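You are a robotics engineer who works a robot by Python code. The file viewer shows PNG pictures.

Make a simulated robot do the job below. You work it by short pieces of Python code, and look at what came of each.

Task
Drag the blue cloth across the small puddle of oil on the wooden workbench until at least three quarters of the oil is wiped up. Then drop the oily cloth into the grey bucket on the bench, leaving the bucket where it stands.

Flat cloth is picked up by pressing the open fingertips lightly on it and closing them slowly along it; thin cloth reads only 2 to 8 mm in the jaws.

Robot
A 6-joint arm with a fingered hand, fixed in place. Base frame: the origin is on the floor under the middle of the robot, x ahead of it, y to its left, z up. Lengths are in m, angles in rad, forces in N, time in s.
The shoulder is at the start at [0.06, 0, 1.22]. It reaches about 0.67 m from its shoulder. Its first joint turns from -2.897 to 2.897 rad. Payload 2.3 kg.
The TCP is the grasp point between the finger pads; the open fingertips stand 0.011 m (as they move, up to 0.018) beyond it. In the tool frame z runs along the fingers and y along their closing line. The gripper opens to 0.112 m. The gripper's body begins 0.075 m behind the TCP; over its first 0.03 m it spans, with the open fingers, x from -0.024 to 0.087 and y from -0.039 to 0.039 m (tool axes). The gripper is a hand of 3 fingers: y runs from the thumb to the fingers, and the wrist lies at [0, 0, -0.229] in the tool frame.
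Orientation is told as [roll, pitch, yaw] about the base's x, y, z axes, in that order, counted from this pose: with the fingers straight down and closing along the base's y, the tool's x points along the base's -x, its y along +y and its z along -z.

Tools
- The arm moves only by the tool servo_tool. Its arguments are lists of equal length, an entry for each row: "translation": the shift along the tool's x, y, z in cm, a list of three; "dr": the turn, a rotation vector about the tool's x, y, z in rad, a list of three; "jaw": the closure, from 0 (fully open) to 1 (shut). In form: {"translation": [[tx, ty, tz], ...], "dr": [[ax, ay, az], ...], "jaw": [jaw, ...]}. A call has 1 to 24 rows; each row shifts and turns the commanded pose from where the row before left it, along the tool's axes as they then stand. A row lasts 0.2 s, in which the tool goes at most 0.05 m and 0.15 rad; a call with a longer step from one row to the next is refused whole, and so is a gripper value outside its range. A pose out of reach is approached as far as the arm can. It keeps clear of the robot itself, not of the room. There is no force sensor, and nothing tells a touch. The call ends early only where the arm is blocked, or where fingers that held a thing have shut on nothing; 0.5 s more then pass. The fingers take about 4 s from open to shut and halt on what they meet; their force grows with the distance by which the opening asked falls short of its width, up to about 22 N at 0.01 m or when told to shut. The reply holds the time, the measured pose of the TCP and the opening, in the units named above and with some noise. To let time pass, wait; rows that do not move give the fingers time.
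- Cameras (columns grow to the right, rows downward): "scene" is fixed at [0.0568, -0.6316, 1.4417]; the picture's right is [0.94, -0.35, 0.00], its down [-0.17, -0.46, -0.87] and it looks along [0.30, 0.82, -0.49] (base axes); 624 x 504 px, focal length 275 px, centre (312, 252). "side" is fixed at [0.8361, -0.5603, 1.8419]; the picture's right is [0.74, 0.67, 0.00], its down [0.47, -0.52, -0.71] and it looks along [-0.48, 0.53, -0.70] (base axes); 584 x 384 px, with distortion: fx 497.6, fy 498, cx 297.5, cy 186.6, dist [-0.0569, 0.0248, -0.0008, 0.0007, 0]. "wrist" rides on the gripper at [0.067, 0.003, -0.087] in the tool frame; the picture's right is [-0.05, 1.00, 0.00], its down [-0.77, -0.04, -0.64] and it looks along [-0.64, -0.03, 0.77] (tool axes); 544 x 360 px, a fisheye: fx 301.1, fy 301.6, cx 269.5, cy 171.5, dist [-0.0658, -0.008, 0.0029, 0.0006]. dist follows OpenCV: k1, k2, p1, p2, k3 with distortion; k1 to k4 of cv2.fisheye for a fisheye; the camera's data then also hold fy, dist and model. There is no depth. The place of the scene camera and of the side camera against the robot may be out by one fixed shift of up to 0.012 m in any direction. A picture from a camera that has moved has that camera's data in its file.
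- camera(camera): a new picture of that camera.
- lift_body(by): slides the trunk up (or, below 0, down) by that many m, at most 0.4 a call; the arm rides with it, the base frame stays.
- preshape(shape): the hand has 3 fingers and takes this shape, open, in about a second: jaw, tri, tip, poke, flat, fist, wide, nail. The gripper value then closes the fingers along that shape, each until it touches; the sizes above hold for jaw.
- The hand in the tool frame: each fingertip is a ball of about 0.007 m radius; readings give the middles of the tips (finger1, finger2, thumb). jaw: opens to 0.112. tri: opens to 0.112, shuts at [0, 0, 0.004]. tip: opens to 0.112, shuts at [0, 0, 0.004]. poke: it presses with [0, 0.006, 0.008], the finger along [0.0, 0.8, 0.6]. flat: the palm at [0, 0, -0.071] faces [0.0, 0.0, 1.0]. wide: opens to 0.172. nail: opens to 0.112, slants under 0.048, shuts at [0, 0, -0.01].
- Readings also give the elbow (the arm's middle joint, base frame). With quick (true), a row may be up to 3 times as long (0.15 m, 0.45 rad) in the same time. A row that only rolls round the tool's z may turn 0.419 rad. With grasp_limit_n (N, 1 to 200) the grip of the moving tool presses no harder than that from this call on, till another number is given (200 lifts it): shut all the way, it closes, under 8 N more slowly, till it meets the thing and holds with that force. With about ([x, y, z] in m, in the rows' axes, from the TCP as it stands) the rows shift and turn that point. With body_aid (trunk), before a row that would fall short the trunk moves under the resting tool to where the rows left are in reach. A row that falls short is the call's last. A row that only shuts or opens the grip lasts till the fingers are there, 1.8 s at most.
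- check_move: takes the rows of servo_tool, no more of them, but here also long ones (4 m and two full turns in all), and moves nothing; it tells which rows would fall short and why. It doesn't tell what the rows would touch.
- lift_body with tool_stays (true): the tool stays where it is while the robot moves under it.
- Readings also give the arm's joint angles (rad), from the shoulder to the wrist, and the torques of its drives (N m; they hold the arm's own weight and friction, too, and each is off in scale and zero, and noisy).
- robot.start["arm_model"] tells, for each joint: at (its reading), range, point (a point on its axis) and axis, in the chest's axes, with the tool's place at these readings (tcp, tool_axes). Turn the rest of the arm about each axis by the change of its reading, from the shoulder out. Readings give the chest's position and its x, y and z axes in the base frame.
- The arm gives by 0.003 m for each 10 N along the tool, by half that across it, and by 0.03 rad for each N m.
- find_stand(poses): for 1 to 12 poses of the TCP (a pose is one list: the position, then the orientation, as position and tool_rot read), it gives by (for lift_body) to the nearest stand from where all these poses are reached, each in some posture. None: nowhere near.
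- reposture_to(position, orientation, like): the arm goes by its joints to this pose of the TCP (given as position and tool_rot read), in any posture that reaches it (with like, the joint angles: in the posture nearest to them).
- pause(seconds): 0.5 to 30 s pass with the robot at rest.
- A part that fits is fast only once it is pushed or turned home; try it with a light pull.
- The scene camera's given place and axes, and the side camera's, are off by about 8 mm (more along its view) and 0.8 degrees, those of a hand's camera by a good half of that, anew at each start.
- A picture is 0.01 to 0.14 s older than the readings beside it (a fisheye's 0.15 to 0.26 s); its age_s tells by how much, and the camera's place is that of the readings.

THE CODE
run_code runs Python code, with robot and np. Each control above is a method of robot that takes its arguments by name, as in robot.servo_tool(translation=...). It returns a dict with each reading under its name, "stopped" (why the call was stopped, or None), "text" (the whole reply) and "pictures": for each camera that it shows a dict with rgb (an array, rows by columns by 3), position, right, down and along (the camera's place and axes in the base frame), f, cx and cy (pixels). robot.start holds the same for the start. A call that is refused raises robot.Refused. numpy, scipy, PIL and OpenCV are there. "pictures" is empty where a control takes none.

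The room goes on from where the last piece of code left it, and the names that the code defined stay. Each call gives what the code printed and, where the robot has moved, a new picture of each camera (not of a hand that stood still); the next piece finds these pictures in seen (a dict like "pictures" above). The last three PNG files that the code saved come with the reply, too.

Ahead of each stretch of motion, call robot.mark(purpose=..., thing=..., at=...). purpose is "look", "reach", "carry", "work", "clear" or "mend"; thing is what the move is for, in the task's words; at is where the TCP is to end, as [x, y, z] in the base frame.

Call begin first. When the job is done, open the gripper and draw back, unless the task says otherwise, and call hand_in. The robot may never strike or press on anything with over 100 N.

Request:
begin()

```text
The code runs in /workdir/runs/start0.
time: 0.0
position: [0.2348, -0.0193, 1.3463]
tool_rot: [0.001, -0.004, -0.002]
opening: 0.1122
shape: jaw
fingertips: [[0.0107, 0.0624, 0.0044], [-0.0107, 0.0627, 0.0049], [-0.0008, -0.0629, 0.0042]]
joint angles: [0.119, -0.117, 0.0, 1.215, -1.227, 2.789, -2.916]
joint torques: [-0.01, -2.15, 0.19, -2.12, 0.0, 0.03, 0.01]
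elbow: [0.0627, -0.0032, 1.4514]
trunk travel left (down, up): [-0.575, 0.015]
chest position: [-0.0017, 0.0013, 1.2196]
chest axes: [[1.0, 0.0, 0.0009], [0.0, 1.0, -0.0011], [-0.0009, 0.0011, 1.0]]
at 0 s; pictures: scene, wrist, side
```

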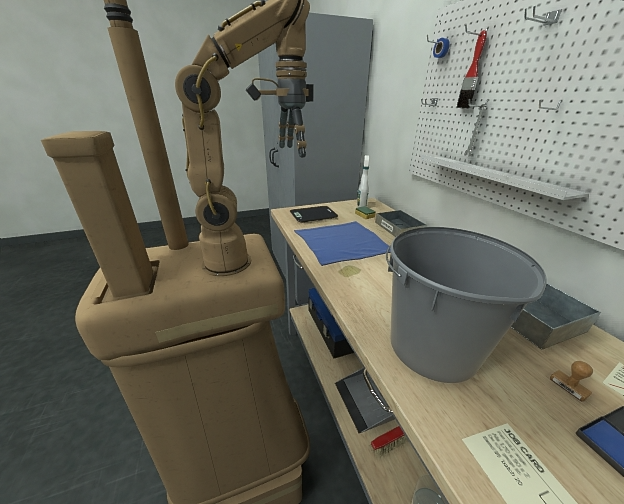

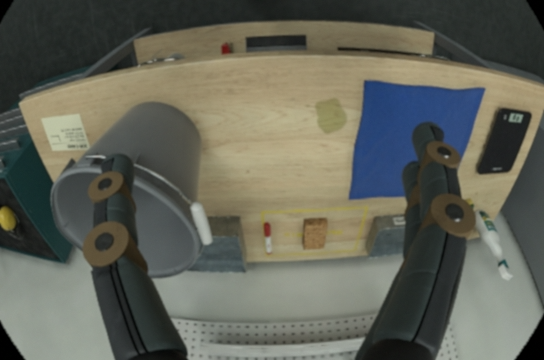

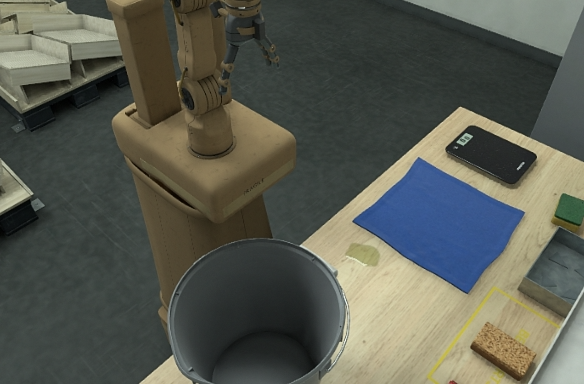

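```python
import cv2, json
from PIL import Image
s=robot.start
for k,v in s.items():
    if k not in('pictures','text'): print(k,v)
for c,p in s['pictures'].items():
    print(c,{k:v for k,v in p.items() if k!='rgb'})
    Image.fromarray(p['rgb']).resize((p['rgb'].shape[1]*3,p['rgb'].shape[0]*3),Image.BICUBIC).save(f'{c}0.png')
```

```text
stopped None
time 0.0
position [0.2348, -0.0193, 1.3463]
tool_rot [0.001, -0.004, -0.002]
opening 0.1122
shape jaw
fingertips [[0.0107, 0.0624, 0.0044], [-0.0107, 0.0627, 0.0049], [-0.0008, -0.0629, 0.0042]]
joint angles [0.119, -0.117, 0.0, 1.215, -1.227, 2.789, -2.916]
joint torques [-0.01, -2.15, 0.19, -2.12, 0.0, 0.03, 0.01]
elbow [0.0627, -0.0032, 1.4514]
trunk travel left (down, up) [-0.575, 0.015]
chest position [-0.0017, 0.0013, 1.2196]
chest axes [[1.0, 0.0, 0.0009], [0.0, 1.0, -0.0011], [-0.0009, 0.0011, 1.0]]
arm_model {'at': [0.11851, -0.11729, 0.0, 1.2151, -1.22627, 2.78886, -2.91575], 'range': [[-2.86234, 2.86234], [-1.46608, 2.05949], [0.0, 0.0], [0.03491, 2.56563], [-2.86234, 2.86234], [-2.86234, 2.86234], [-3.00197, 3.00197]], 'point': [[0.061, -0.0012, -0.1412], [0.0611, -0.0014, 0.0], [0.0532, -0.0005, 0.0682], [0.0643, -0.002, 0.2308], [0.1105, -0.0075, 0.2882], [0.2375, -0.0227, 0.3535], [0.2376, -0.0225, 0.2835]], 'axis': [[-0.0009, 0.0011, -1.0], [0.1182, 0.993, 0.001], [0.0, 0.0, 0.0], [0.1182, 0.993, 0.001], [0.8844, -0.1057, 0.4546], [0.8449, 0.1944, -0.4983], [0.0016, 0.0028, -1.0]], 'slides': [False, False, False, False, False, False, False], 'tcp': [0.2379, -0.0221, 0.1248], 'tool_axes': [[-1.0, 0.0011, -0.0016], [0.0011, 1.0, 0.0028], [0.0016, 0.0028, -1.0]]}
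scene {'position': array([ 0.0568, -0.6316,  1.4417]), 'right': array([ 0.937 , -0.3493,  0.    ]), 'down': array([-0.1712, -0.4593, -0.8716]), 'along': array([ 0.3045,  0.8167, -0.4902]), 'f': 275.2, 'cx': 312.0, 'cy': 252.0, 'age_s': 0.05}
wrist {'position': array([ 0.1672, -0.0155,  1.4306]), 'right': array([4.810e-02, 9.989e-01, 5.000e-04]), 'down': array([ 0.768 , -0.0373,  0.6393]), 'along': array([ 0.6386, -0.0304, -0.7689]), 'f': 301.1, 'cx': 269.5, 'cy': 171.5, 'fy': 301.6, 'dist': array([-0.0658, -0.008 ,  0.0029,  0.0006]), 'model': 'fisheye', 'age_s': 0.236}
side {'position': array([ 0.8361, -0.5603,  1.8419]), 'right': array([0.7402, 0.6723, 0.    ]), 'down': array([ 0.4732, -0.521 , -0.7104]), 'along': array([-0.4776,  0.5258, -0.7038]), 'f': 497.6, 'cx': 297.5, 'cy': 186.6, 'fy': 498.0, 'dist': array([-0.0569,  0.0248, -0.0008,  0.0007,  0.    ]), 'model': 'radial', 'age_s': 0.114}
at 0 s; pictures: scene0.png, wrist0.png, side0.png
```

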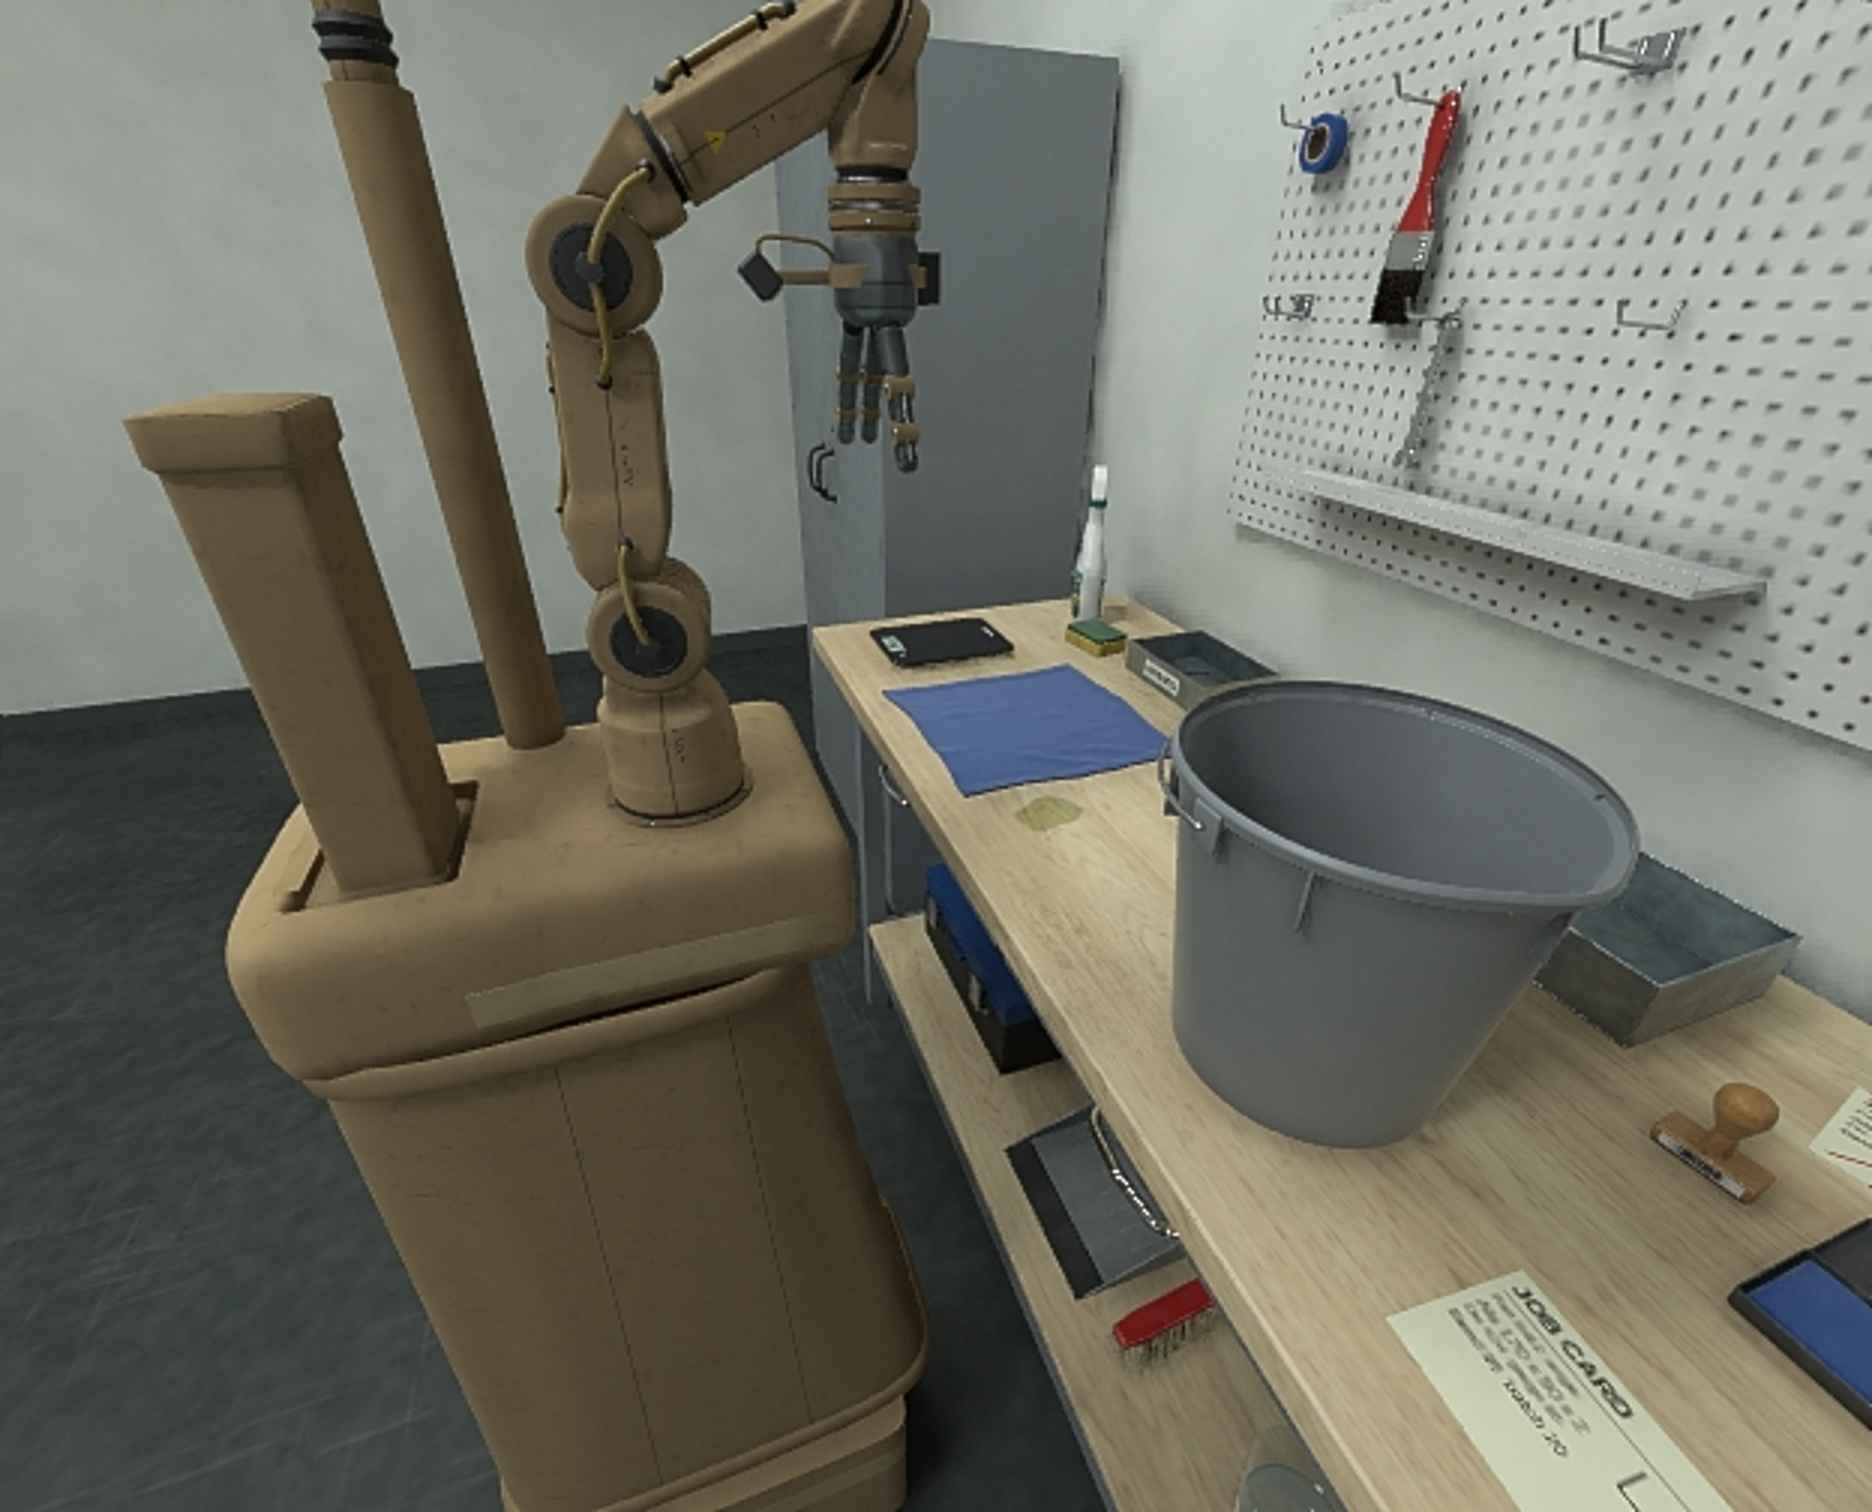

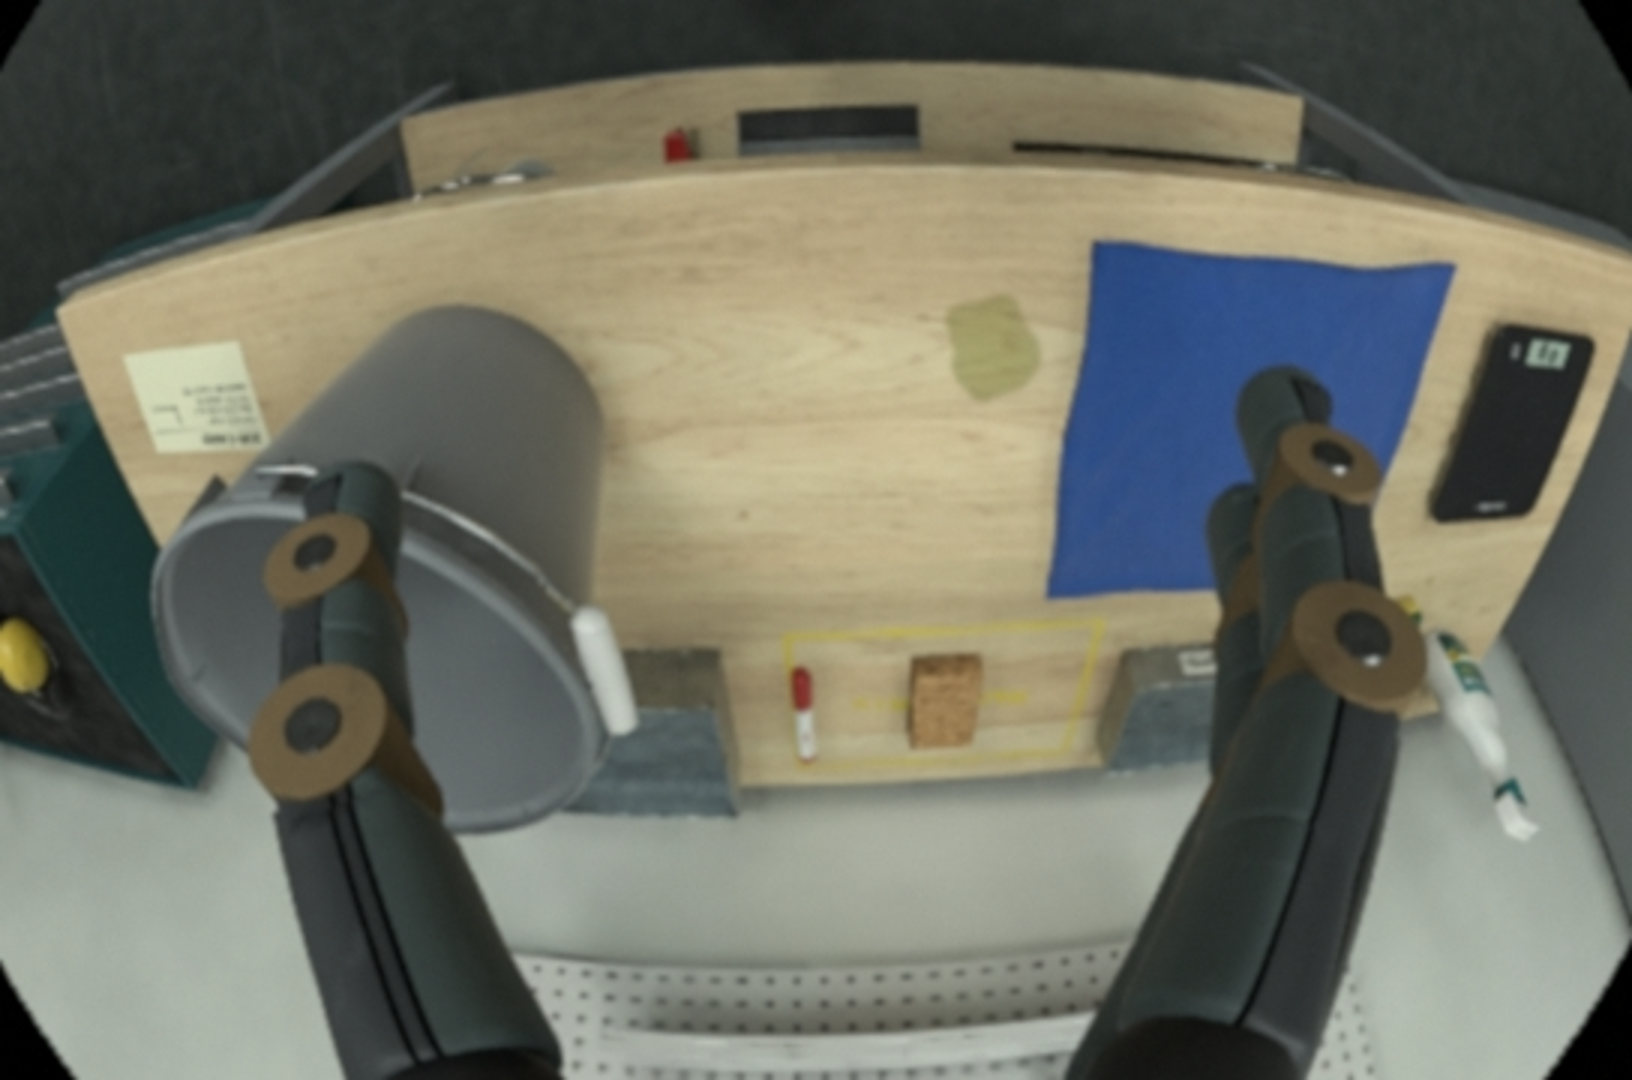

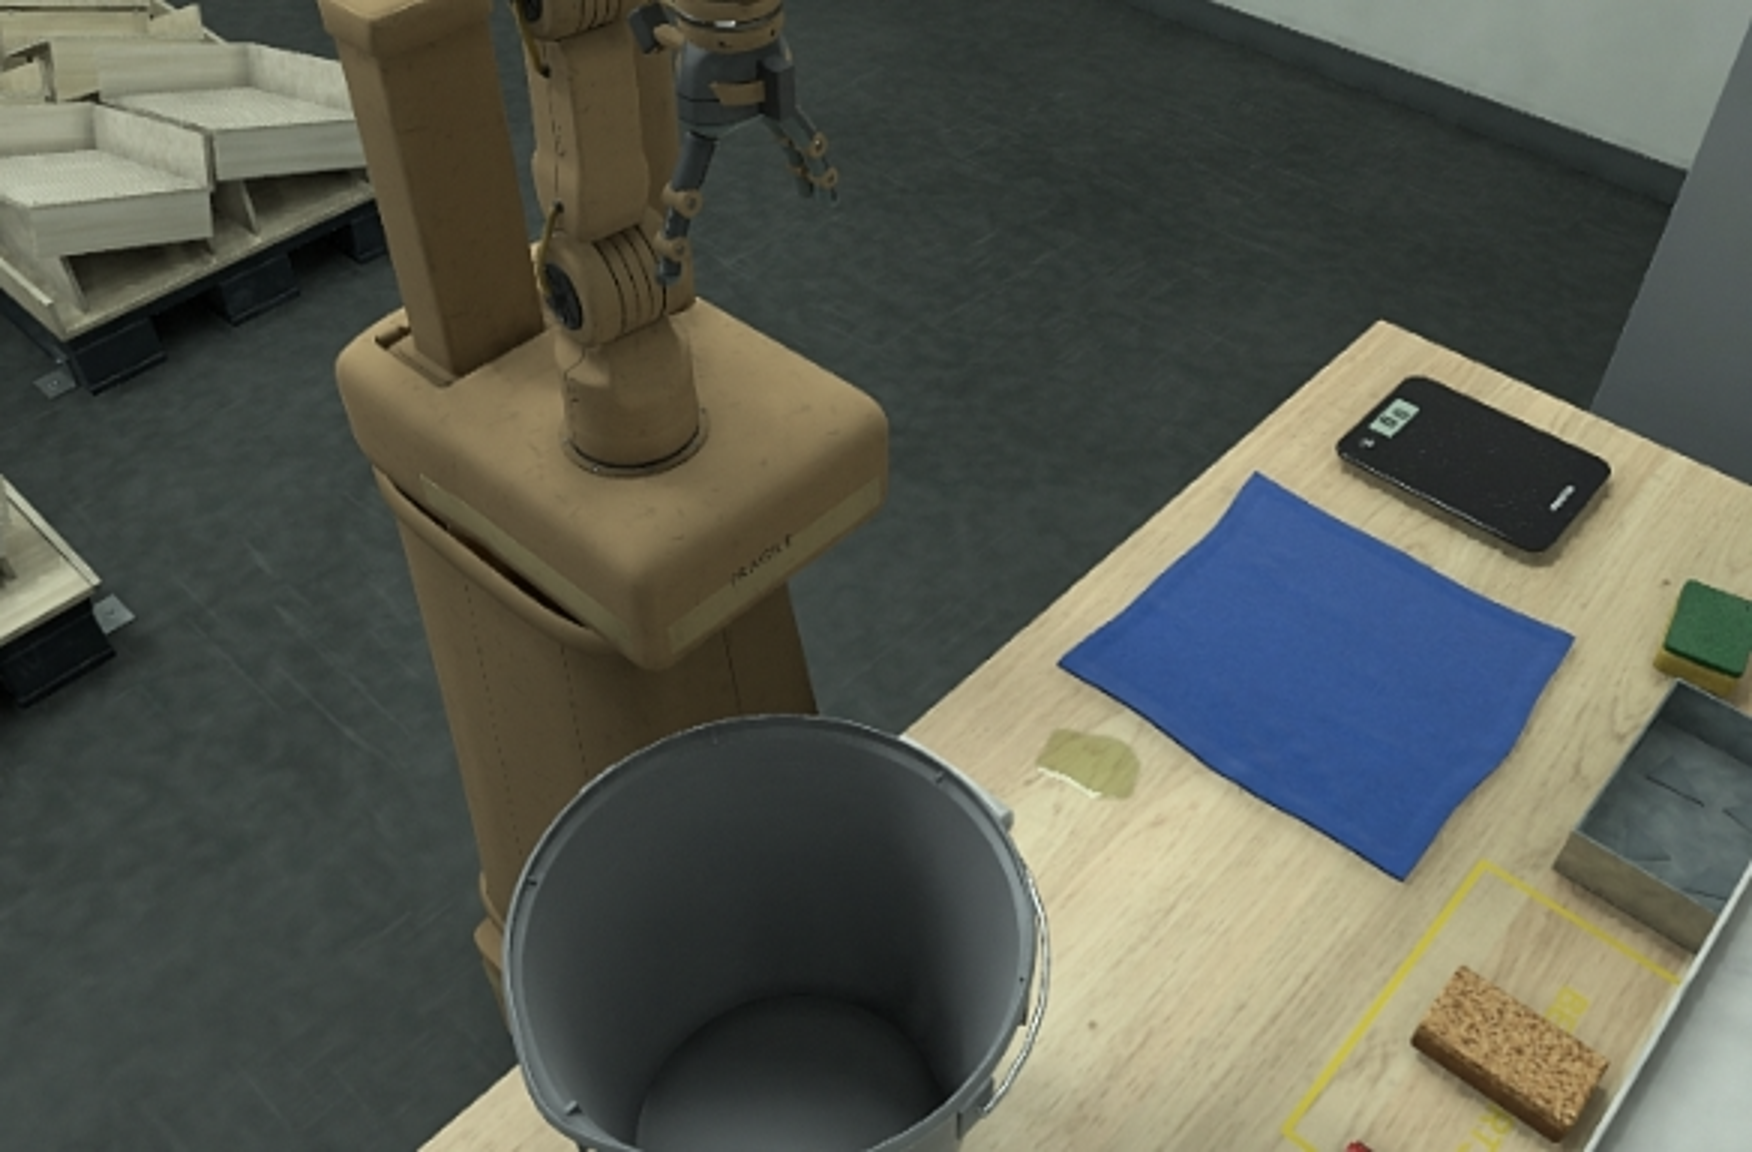

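```python
from scipy.spatial.transform import Rotation as Rot
from scipy.optimize import least_squares
def Kof(p): return np.array([[p['f'],0,p['cx']],[0,p.get('fy',p['f']),p['cy']],[0,0,1.]])
def Rof(p):
    R=np.array([p['right'],p['down'],p['along']],float)
    u,_,v=np.linalg.svd(R); return u@v
def ray(p,uv):
    pt=np.array(uv,float).reshape(-1,1,2)
    m=p.get('model')
    if m=='fisheye': n=cv2.fisheye.undistortPoints(pt,Kof(p),np.array(p['dist'],float))
    elif m=='radial': n=cv2.undistortPoints(pt,Kof(p),np.array(p['dist'],float))
    else: n=cv2.undistortPoints(pt,Kof(p),None)
    n=n.reshape(-1,2)
    d=np.c_[n,np.ones(len(n))]@Rof(p)
    d/=np.linalg.norm(d,axis=1)[:,None]
    return d[0] if np.ndim(uv)==1 else d
def proj(p,X):
    X=np.array(X,float); Y=(X.reshape(-1,3)-p['position'])@Rof(p).T
    m=p.get('model'); z=np.zeros(3)
    if m=='fisheye':
        r=np.hypot(Y[:,0],Y[:,1]); th=np.arctan2(r,Y[:,2]); k=p['dist']
        td=th*(1+k[0]*th**2+k[1]*th**4+k[2]*th**6+k[3]*th**8)
        uv=np.c_[p['f']*td*Y[:,0]/r+p['cx'],p['fy']*td*Y[:,1]/r+p['cy']]
    else:
        uv=cv2.projectPoints(Y,z,z,Kof(p),np.array(p['dist'],float) if m=='radial' else None)[0].reshape(-1,2)
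    return uv[0] if X.ndim==1 else uv
def tri(obs):
    A=np.zeros((3,3));b=np.zeros(3)
    for p,uv in obs:
        d=ray(p,uv);M=np.eye(3)-np.outer(d,d);A+=M;b+=M@p['position']
    X=np.linalg.solve(A,b)
    return X,[round(float(np.linalg.norm(np.cross(X-p['position'],ray(p,uv)))),4) for p,uv in obs]
def onz(p,uv,z):
    d=ray(p,uv)
    if d.ndim==1: return p['position']+d*(z-p['position'][2])/d[2]
    return p['position']+d*((z-p['position'][2])/d[:,2])[:,None]
P0=robot.start['pictures']
t3=lambda u,v:((u+.5)/3-.5,(v+.5)/3-.5)
pts={'c_near_right':dict(scene=(964,796),wrist=(1094,241),side=(1059,663)),
'c_near_left':dict(scene=(883,691),wrist=(1455,264),side=(1257,472)),
'c_far_left':dict(scene=(1067,663),side=(1575,637)),
'c_far_right':dict(wrist=(1047,598),side=(1403,881)),
'oil':dict(scene=(1048,813),wrist=(992,346),side=(1090,763)),
'bench_corner':dict(scene=(813,628),side=(1381,320)),
'yellow1':dict(wrist=(1102,623),side=(1484,864)),
'yellow2':dict(wrist=(787,636),side=(1287,1132)),
'knot':dict(wrist=(744,514),side=(1092,1025)),
'thumb':dict(scene=(906,462),side=(668,272)),
}
np.set_printoptions(precision=4,suppress=True)
for k,o in pts.items():
    print(k,*tri([(P0[c],t3(*uv)) for c,uv in o.items()]))
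R0=np.diag([-1.,1,-1])
def Rtool(rpy): return Rot.from_euler('xyz',rpy).as_matrix()@R0
def tips(r): return np.array(r['position'])+np.array(r['fingertips'])@Rtool(r['tool_rot']).T
print(tips(s))
for c in P0: print(c,proj(P0[c],tips(s))*3+1)
```

```text
c_near_right [0.383  0.1523 0.9058] [0.0039, 0.0053, 0.0081]
c_near_left [0.375  0.4657 0.9113] [0.0051, 0.0067, 0.0079]
c_far_left [0.6934 0.4614 0.9123] [0.0046, 0.0046]
c_far_right [0.7049 0.1562 0.899 ] [0.0065, 0.0065]
oil [0.4643 0.0888 0.9012] [0.0043, 0.0054, 0.0082]
bench_corner [0.341  0.7582 0.9139] [0.0053, 0.0053]
yellow1 [0.743  0.2135 0.8965] [0.007, 0.007]
yellow2 [ 0.7441 -0.0673  0.8942] [0.0054, 0.0054]
knot [ 0.6031 -0.0918  0.8958] [0.0061, 0.0061]
thumb [ 0.2351 -0.0975  1.3444] [0.0014, 0.0014]
[[ 0.2242  0.0431  1.3419]
 [ 0.2456  0.0434  1.3415]
 [ 0.2355 -0.0822  1.342 ]]
scene [[837.0564 437.881 ]
 [863.1631 436.9483]
 [900.3793 463.7134]]
wrist [[1282.2257  398.9878]
 [1246.2897  523.1235]
 [ 358.3347  503.5071]]
side [[820.5326 175.5347]
 [844.7964 187.5572]
 [687.6917 262.5427]]
at 0 s; pictures: none, as the robot has not moved
```

```python
def avg(cam,n=6):
    ims=[];
    for i in range(n):
        r=robot.camera(camera=cam); p=r['pictures'][cam]; ims.append(p)
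    q=dict(ims[-1]); q['rgb']=np.mean([i['rgb'] for i in ims],0).astype(np.uint8)
    for k in('position','right','down','along'): q[k]=np.mean([i[k] for i in ims],0)
    return q,r
A0={}
for c in('scene','side','wrist'): A0[c],r=avg(c)
print(r['text']); print({k:v for k,v in A0['wrist'].items() if k!='rgb'})
def crop(p,box,sc,name=None,marks=(),step=10):
    x0,y0,x1,y1=box
    im=cv2.resize(np.ascontiguousarray(p['rgb'][y0:y1,x0:x1]),None,fx=sc,fy=sc,interpolation=cv2.INTER_CUBIC)
    for x in range((x0//step+1)*step,x1,step):
        X=int((x-x0+.5)*sc); cv2.line(im,(X,0),(X,8),(255,255,0),1); cv2.putText(im,str(x),(X-12,20),0,.4,(255,0,0),1)
    for y in range((y0//step+1)*step,y1,step):
        Y=int((y-y0+.5)*sc); cv2.line(im,(0,Y),(8,Y),(255,255,0),1); cv2.putText(im,str(y),(10,Y+4),0,.4,(255,0,0),1)
    for u,v in marks:
        cv2.drawMarker(im,(int((u-x0+.5)*sc),int((v-y0+.5)*sc)),(255,0,0),cv2.MARKER_CROSS,12,1)
    if name: Image.fromarray(im).save(name)
    return im
crop(A0['scene'],(240,60,340,170),10,'a.png',proj(A0['scene'],tips(s)))
crop(A0['side'],(190,0,300,110),10,'b.png',proj(A0['side'],tips(s)))
crop(A0['wrist'],(60,90,500,300),4,'c.png',proj(A0['wrist'],tips(s)),20)
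```

```text
taken
{'position': array([ 0.1672, -0.0155,  1.4306]), 'right': array([0.0481, 0.9989, 0.0005]), 'down': array([ 0.768 , -0.0373,  0.6393]), 'along': array([ 0.6386, -0.0304, -0.7689]), 'f': 301.1, 'cx': 269.5, 'cy': 171.5, 'fy': 301.6, 'dist': array([-0.0658, -0.008 ,  0.0029,  0.0006]), 'model': 'fisheye', 'age_s': 0.236}
at 0 s; pictures: a.png, b.png, c.png
```

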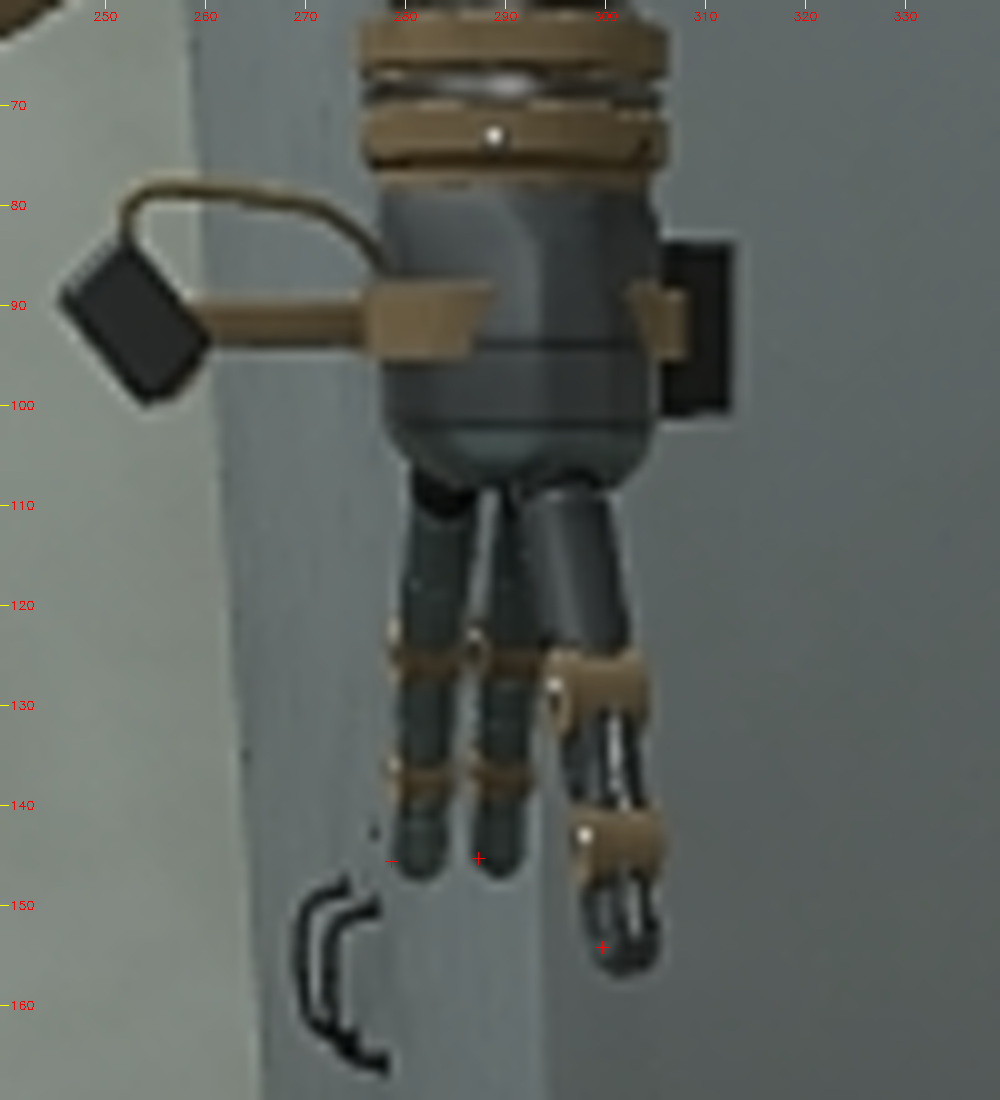

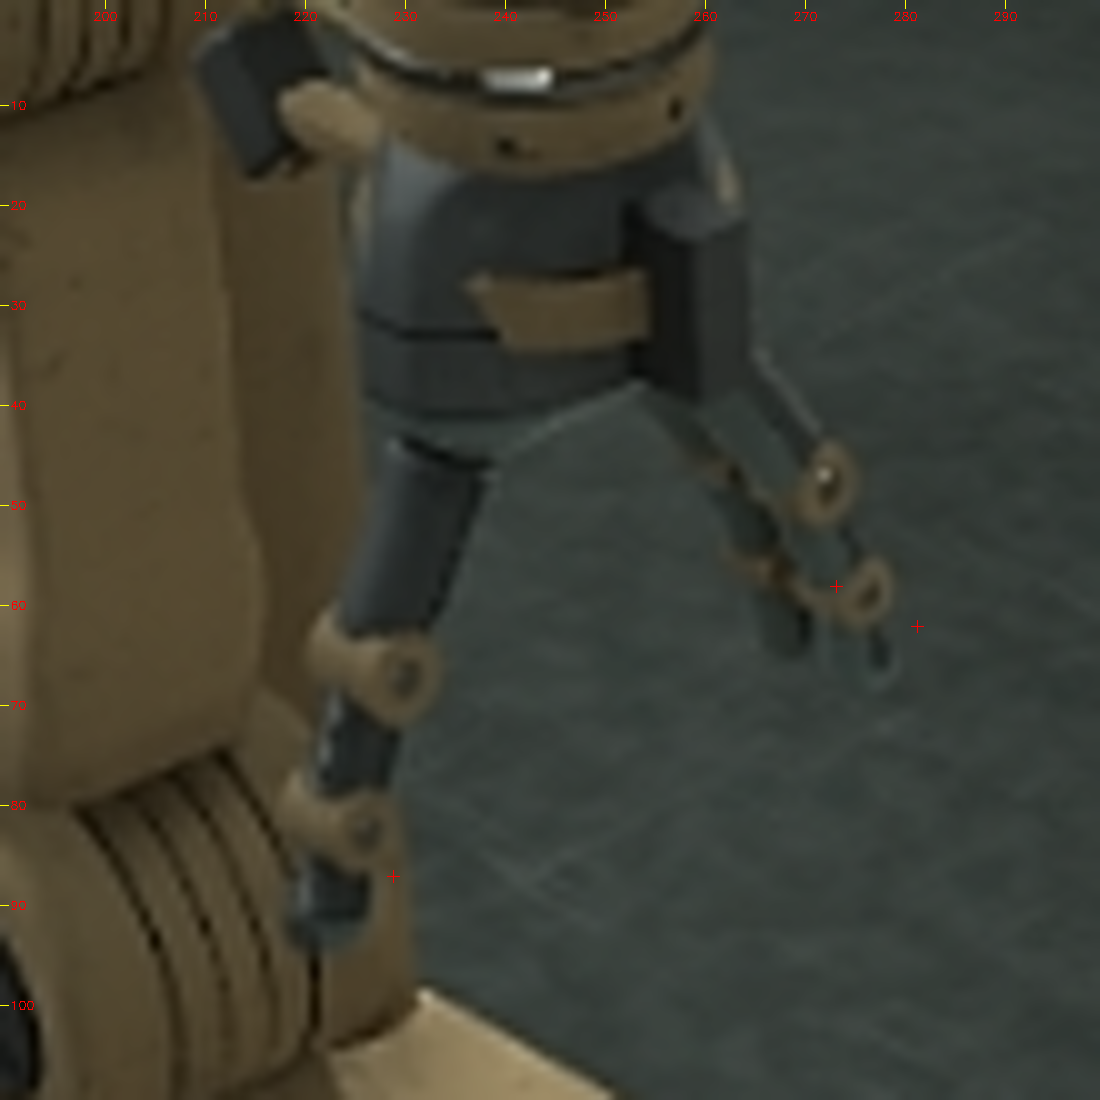

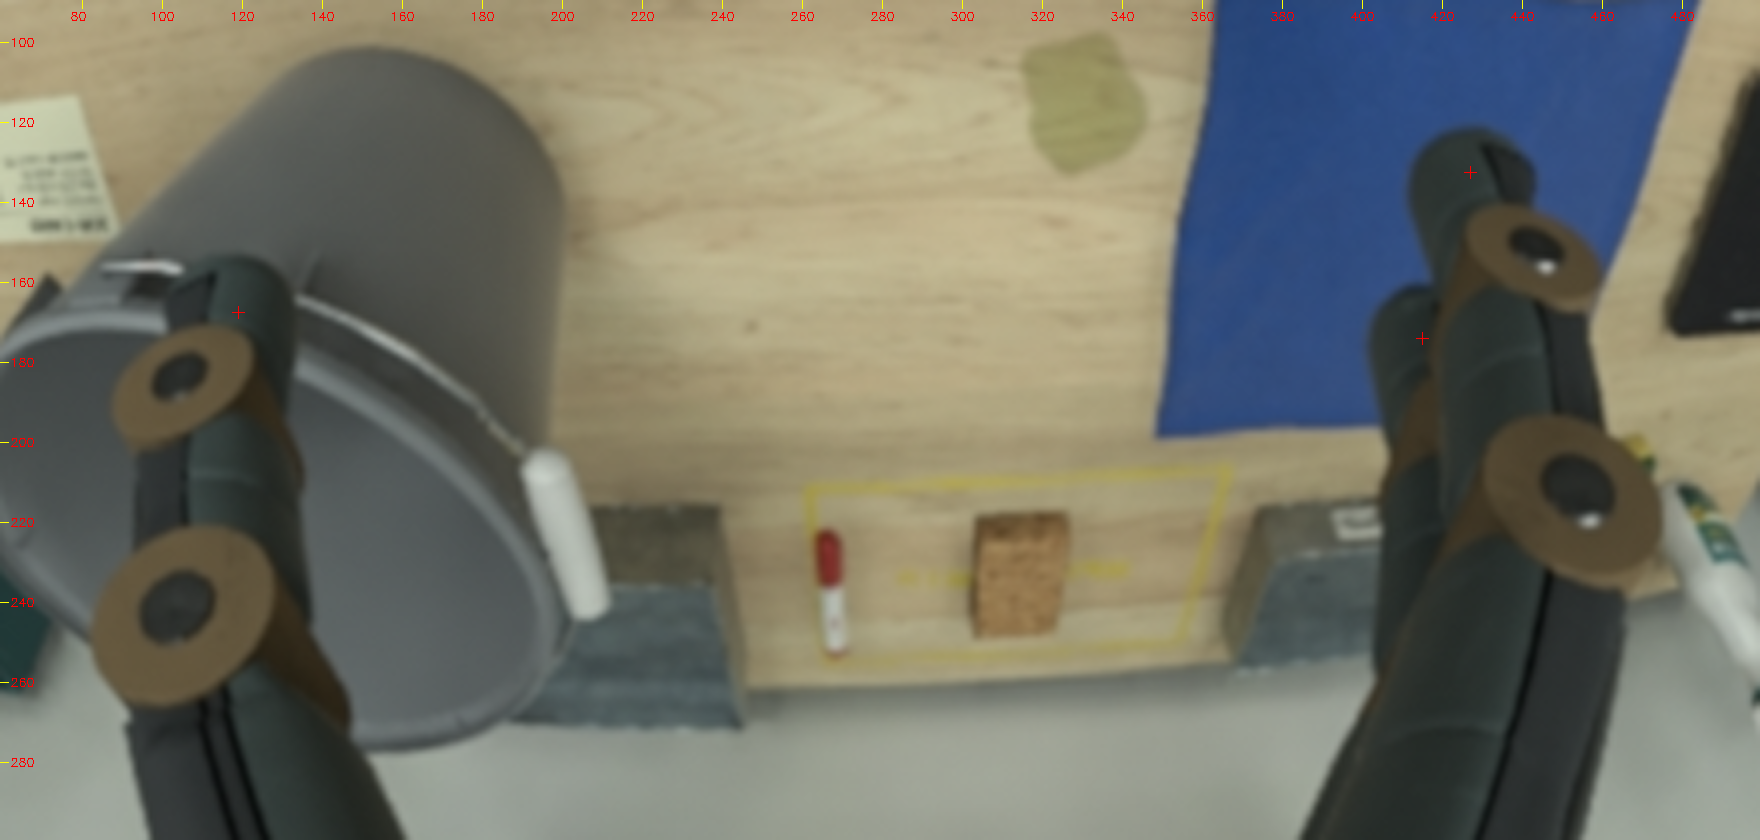

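```python
tipobs=[('scene',tips(s),np.array([[281.6,144.8],[289.2,144.6],[301.7,153.4]])),
        ('side',tips(s),np.array([[267.8,62.6],[275.8,66.3],[222.3,90.6]])),
        ('wrist',tips(s),np.array([[427.5,135.5],[416,175.3],[118,168.5]]))]
def corr(p,d):
    q=dict(p); R=Rof(p)
    q['position']=p['position']+d[:3]@R
    R2=Rot.from_rotvec(d[3:6]).as_matrix()@R
    q['right'],q['down'],q['along']=R2
    return q
names=[k for k in pts if k!='thumb']
planeobs=[(k,c,A0[c],np.array(t3(*uv))) for k in names for c,uv in pts[k].items()]
tipobs=[(c,A0[c],X,uv) for c,X,uv in tipobs]
cams=['scene','side','wrist']
def fit():
    names=sorted({o[0] for o in planeobs})
    def res(x):
        D={c:x[6*i:6*i+6] for i,c in enumerate(cams)}; z=x[18]; XY=x[19:].reshape(-1,2)
        r=[]
        for c in cams:
            sp,sr=(0.003,0.005) if c=='wrist' else (0.008,0.009)
            r+=list(D[c][:3]/sp)+list(D[c][3:]/sr)
        for c,p,X,uv in tipobs: r+=list((proj(corr(p,D[c]),X)-uv).ravel()/(1.5 if c=='wrist' else .6))
        for k,c,p,uv in planeobs:
            X=np.r_[XY[names.index(k)],z+(0.002 if k.startswith('c_') else 0)]
            r+=list((proj(corr(p,D[c]),X)-uv)/(1 if k=='oil' else .5))
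        return np.array(r)
    x0=np.r_[np.zeros(18),.9,np.concatenate([onz(*[(o[2],o[3]) for o in planeobs if o[0]==k][0],.9)[:2] for k in names])]
    o=least_squares(res,x0); C=np.linalg.inv(o.jac.T@o.jac)
    print('cost',o.cost,'n',len(o.fun)-len(x0),'z',o.x[18],np.sqrt(C[18,18]))
    D={c:o.x[6*i:6*i+6] for i,c in enumerate(cams)}; print(D)
    W={k:o.x[19:].reshape(-1,2)[i] for i,k in enumerate(names)}; print(W)
    return D,o.x[18],W
D,ZB,W=fit()
C0={c:corr(A0[c],D[c]) for c in cams}
rim={'scene':[(1172,740),(1200,700),(1290,681),(1400,690),(1500,718),(1600,775),(1640,845),(1610,898),(1520,912),(1400,895),(1300,865),(1215,815)],
'side':[(505,960),(530,860),(600,775),(700,725),(800,714),(900,738),(1000,830),(1035,930),(1015,1030),(950,1120),(560,1130),(520,1050)],
'wrist':[(155,590),(185,525),(260,500),(470,832),(560,810),(605,740),(520,600),(200,700)]}
def rres(x):
    r=[]
    for c,l in rim.items():
        X=onz(C0[c],np.array([t3(*u) for u in l]),x[2]); r+=list(np.hypot(*(X[:,:2]-x[:2]).T)-x[3])
    return np.array(r)
o=least_squares(rres,[.5,-.3,1.15,.15]); print(o.x,o.fun); BK=o.x
def ortho(p,z,xr=(.3,.8),yr=(-.2,.6),res=.001):
    xs=np.arange(xr[1],xr[0],-res); ys=np.arange(yr[1],yr[0],-res)
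    Y,X=np.meshgrid(ys,xs); uv=proj(p,np.c_[X.ravel(),Y.ravel(),np.full(X.size,z)]).reshape(*X.shape,2).astype(np.float32)
    im=cv2.remap(np.ascontiguousarray(p['rgb']),uv[...,0],uv[...,1],cv2.INTER_CUBIC)
    for x in np.arange(np.ceil(xr[0]/.05)*.05,xr[1],.05):
        j=int((xr[1]-x)/res); cv2.line(im,(0,j),(10,j),(255,0,0)); cv2.putText(im,f'{x:.2f}',(12,j+4),0,.4,(255,0,0))
    for y in np.arange(np.ceil(yr[0]/.05)*.05,yr[1],.05):
        j=int((yr[1]-y)/res); cv2.line(im,(j,0),(j,10),(255,0,0)); cv2.putText(im,f'{y:.2f}',(j-14,22),0,.4,(255,0,0))
    return im
Image.fromarray(np.vstack([ortho(C0[c],ZB) for c in cams])).save('a.png')
```

```text
cost 7.82839459604633 n 41 z 0.8994858063292153 0.003726039438886825
{'scene': array([-0.0014, -0.    , -0.0024,  0.0035,  0.0029,  0.0062]), 'side': array([ 0.0091, -0.0054,  0.001 , -0.0023, -0.002 ,  0.0012]), 'wrist': array([-0.0002, -0.0009,  0.0005,  0.0016, -0.0026, -0.0002])}
{'bench_corner': array([0.3382, 0.7942]), 'c_far_left': array([0.6977, 0.4867]), 'c_far_right': array([0.7076, 0.1632]), 'c_near_left': array([0.3757, 0.4837]), 'c_near_right': array([0.3843, 0.1609]), 'knot': array([ 0.6045, -0.0848]), 'oil': array([0.4657, 0.096 ]), 'yellow1': array([0.7458, 0.2203]), 'yellow2': array([ 0.7456, -0.0607])}
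[ 0.5099 -0.2807  1.1586  0.1428] [-0.0026  0.0009  0.0025  0.0051  0.0055  0.001  -0.0011  0.0066  0.0067
  0.0034  0.0042  0.0013 -0.0041 -0.0022  0.0008  0.0022  0.0022  0.0011
 -0.0048 -0.0041 -0.0047 -0.0031  0.0036 -0.0028 -0.005  -0.0052 -0.0042
 -0.0012 -0.0015  0.0017  0.002  -0.0042]
at 0 s; pictures: a.png
```

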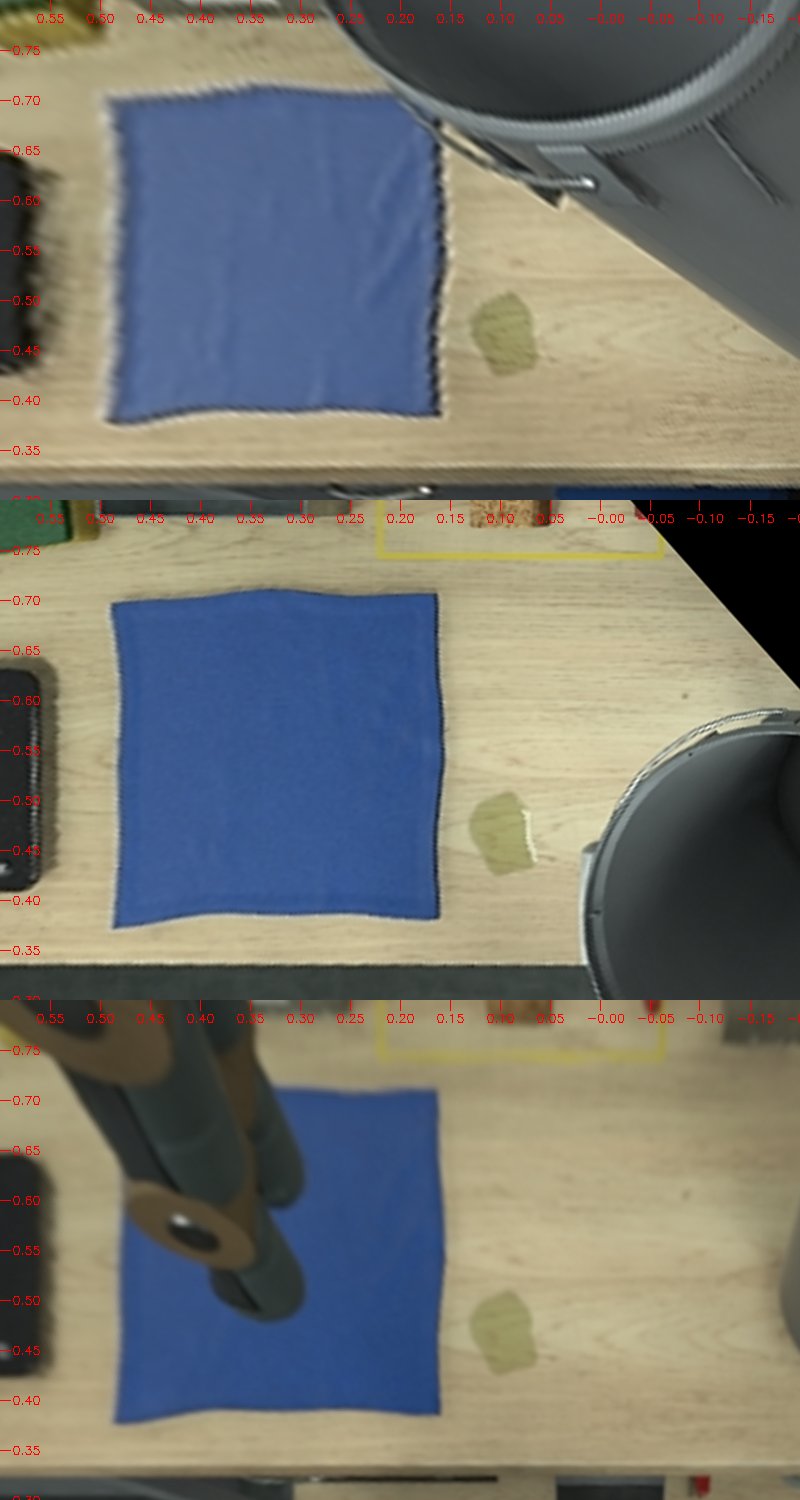

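```python
AM=s['arm_model']; q0=np.array(AM['at']); rng=np.array(AM['range']); J=[0,1,3,4,5,6]
CA=np.array(s['chest axes']).T; CP=np.array(s['chest position'])
def fk(q,dz=0,full=False):
    R=np.eye(3); t=np.zeros(3); ps=[]
    for i in J:
        a=np.array(AM['axis'][i]); a/=np.linalg.norm(a); p=np.array(AM['point'][i])
        ps.append(CA@(R@p+t)+CP+[0,0,dz])
        Ri=Rot.from_rotvec(a*(q[i]-q0[i])).as_matrix()
        t=R@(p-Ri@p)+t; R=R@Ri
    X=CA@(R@np.array(AM['tcp'])+t)+CP+[0,0,dz]; RR=CA@R@np.array(AM['tool_axes']).T
    return (X,RR,np.array(ps)) if full else (X,RR)
def ik(X,R,qi,dz=0):
    def f(v):
        q=np.zeros(7); q[J]=v; x,r=fk(q,dz)
        return np.r_[x-X,.2*Rot.from_matrix(r@R.T).as_rotvec()]
    o=least_squares(f,np.clip(np.array(qi)[J],rng[J,0]+1e-4,rng[J,1]-1e-4),bounds=(rng[J,0],rng[J,1]))
    q=np.zeros(7); q[J]=o.x
    return q,np.linalg.norm(o.fun)
print(fk(q0,0,True))
def Rlean(az,tilt,yaw):
    # fingers lean outward toward azimuth az by tilt; yaw about the vertical
    ax=np.array([np.sin(az),-np.cos(az),0])
    return Rot.from_rotvec(ax*tilt).as_matrix()@Rtool([0,0,yaw])
def rpy(R): return Rot.from_matrix(R@R0).as_euler('xyz')
azof=lambda X:np.arctan2(X[1],X[0]-.06)
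rs=np.random.RandomState(0)
def allik(X,R,dz=0,n=20):
    out=[]
    for i in range(n):
        qi=rs.uniform(rng[:,0],rng[:,1]); qi[0]=-azof(X)
        q,e=ik(np.array(X),R,qi,dz)
        if e<1e-3 and not any(np.abs(q-o).max()<.05 for o in out): out.append(q)
    return out
for X in [(.44,.23,.91),(.46,.24,.91),(.47,.26,.91),(.49,.28,.91),(.47,.096,.91),(.47,0,.91)]:
    for tl in (0,.1,.2,.3,.4):
        R=Rlean(azof(X),tl,azof(X))
        o=allik(X,R,-.07,10)
        if o:
            print(X,tl,np.round(o,2)); print(robot.find_stand(poses=[list(X)+list(rpy(R))])['text']); break
```

```text
(array([ 0.2361, -0.0207,  1.3446]), array([[-1.    ,  0.0011,  0.0025],
       [ 0.0011,  1.    ,  0.0017],
       [-0.0025,  0.0017, -1.    ]]), array([[ 0.0594, -0.0001,  1.0785],
       [ 0.0594, -0.0001,  1.2197],
       [ 0.0624, -0.0004,  1.4505],
       [ 0.1085, -0.0059,  1.5079],
       [ 0.2355, -0.021 ,  1.5733],
       [ 0.2356, -0.0209,  1.5033]]))
(0.44, 0.23, 0.91) 0 [[-0.54  1.47  0.    0.27 -0.51  1.68 -2.08]
 [-0.54  1.47  0.    0.27 -2.63 -1.68  2.08]]
by: None
(0.46, 0.24, 0.91) 0.1 [[-0.54  1.47  0.    0.27 -0.46  1.55 -2.03]
 [-0.54  1.47  0.    0.27 -2.69 -1.55  2.03]]
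by: None
(0.47, 0.26, 0.91) 0.2 [[-0.56  1.36  0.    0.51 -0.35  1.26 -1.92]
 [-0.56  1.36  0.    0.51 -2.79 -1.26  1.92]]
by: None
(0.49, 0.28, 0.91) 0.4 [[-0.58  1.23  0.    0.85 -0.2   0.77 -1.77]]
by: None
(0.47, 0.096, 0.91) 0 [[-0.23  1.16  0.    0.91 -0.35  1.26 -1.92]
 [-0.23  1.16  0.    0.91 -2.79 -1.26  1.92]]
by: -0.1
(0.47, 0, 0.91) 0 [[-0.    1.09  0.    1.05 -0.32  1.17 -1.89]
 [-0.    1.09  0.    1.05 -2.82 -1.17  1.89]]
by: -0.1
at 0 s; pictures: scene, wrist, side
```

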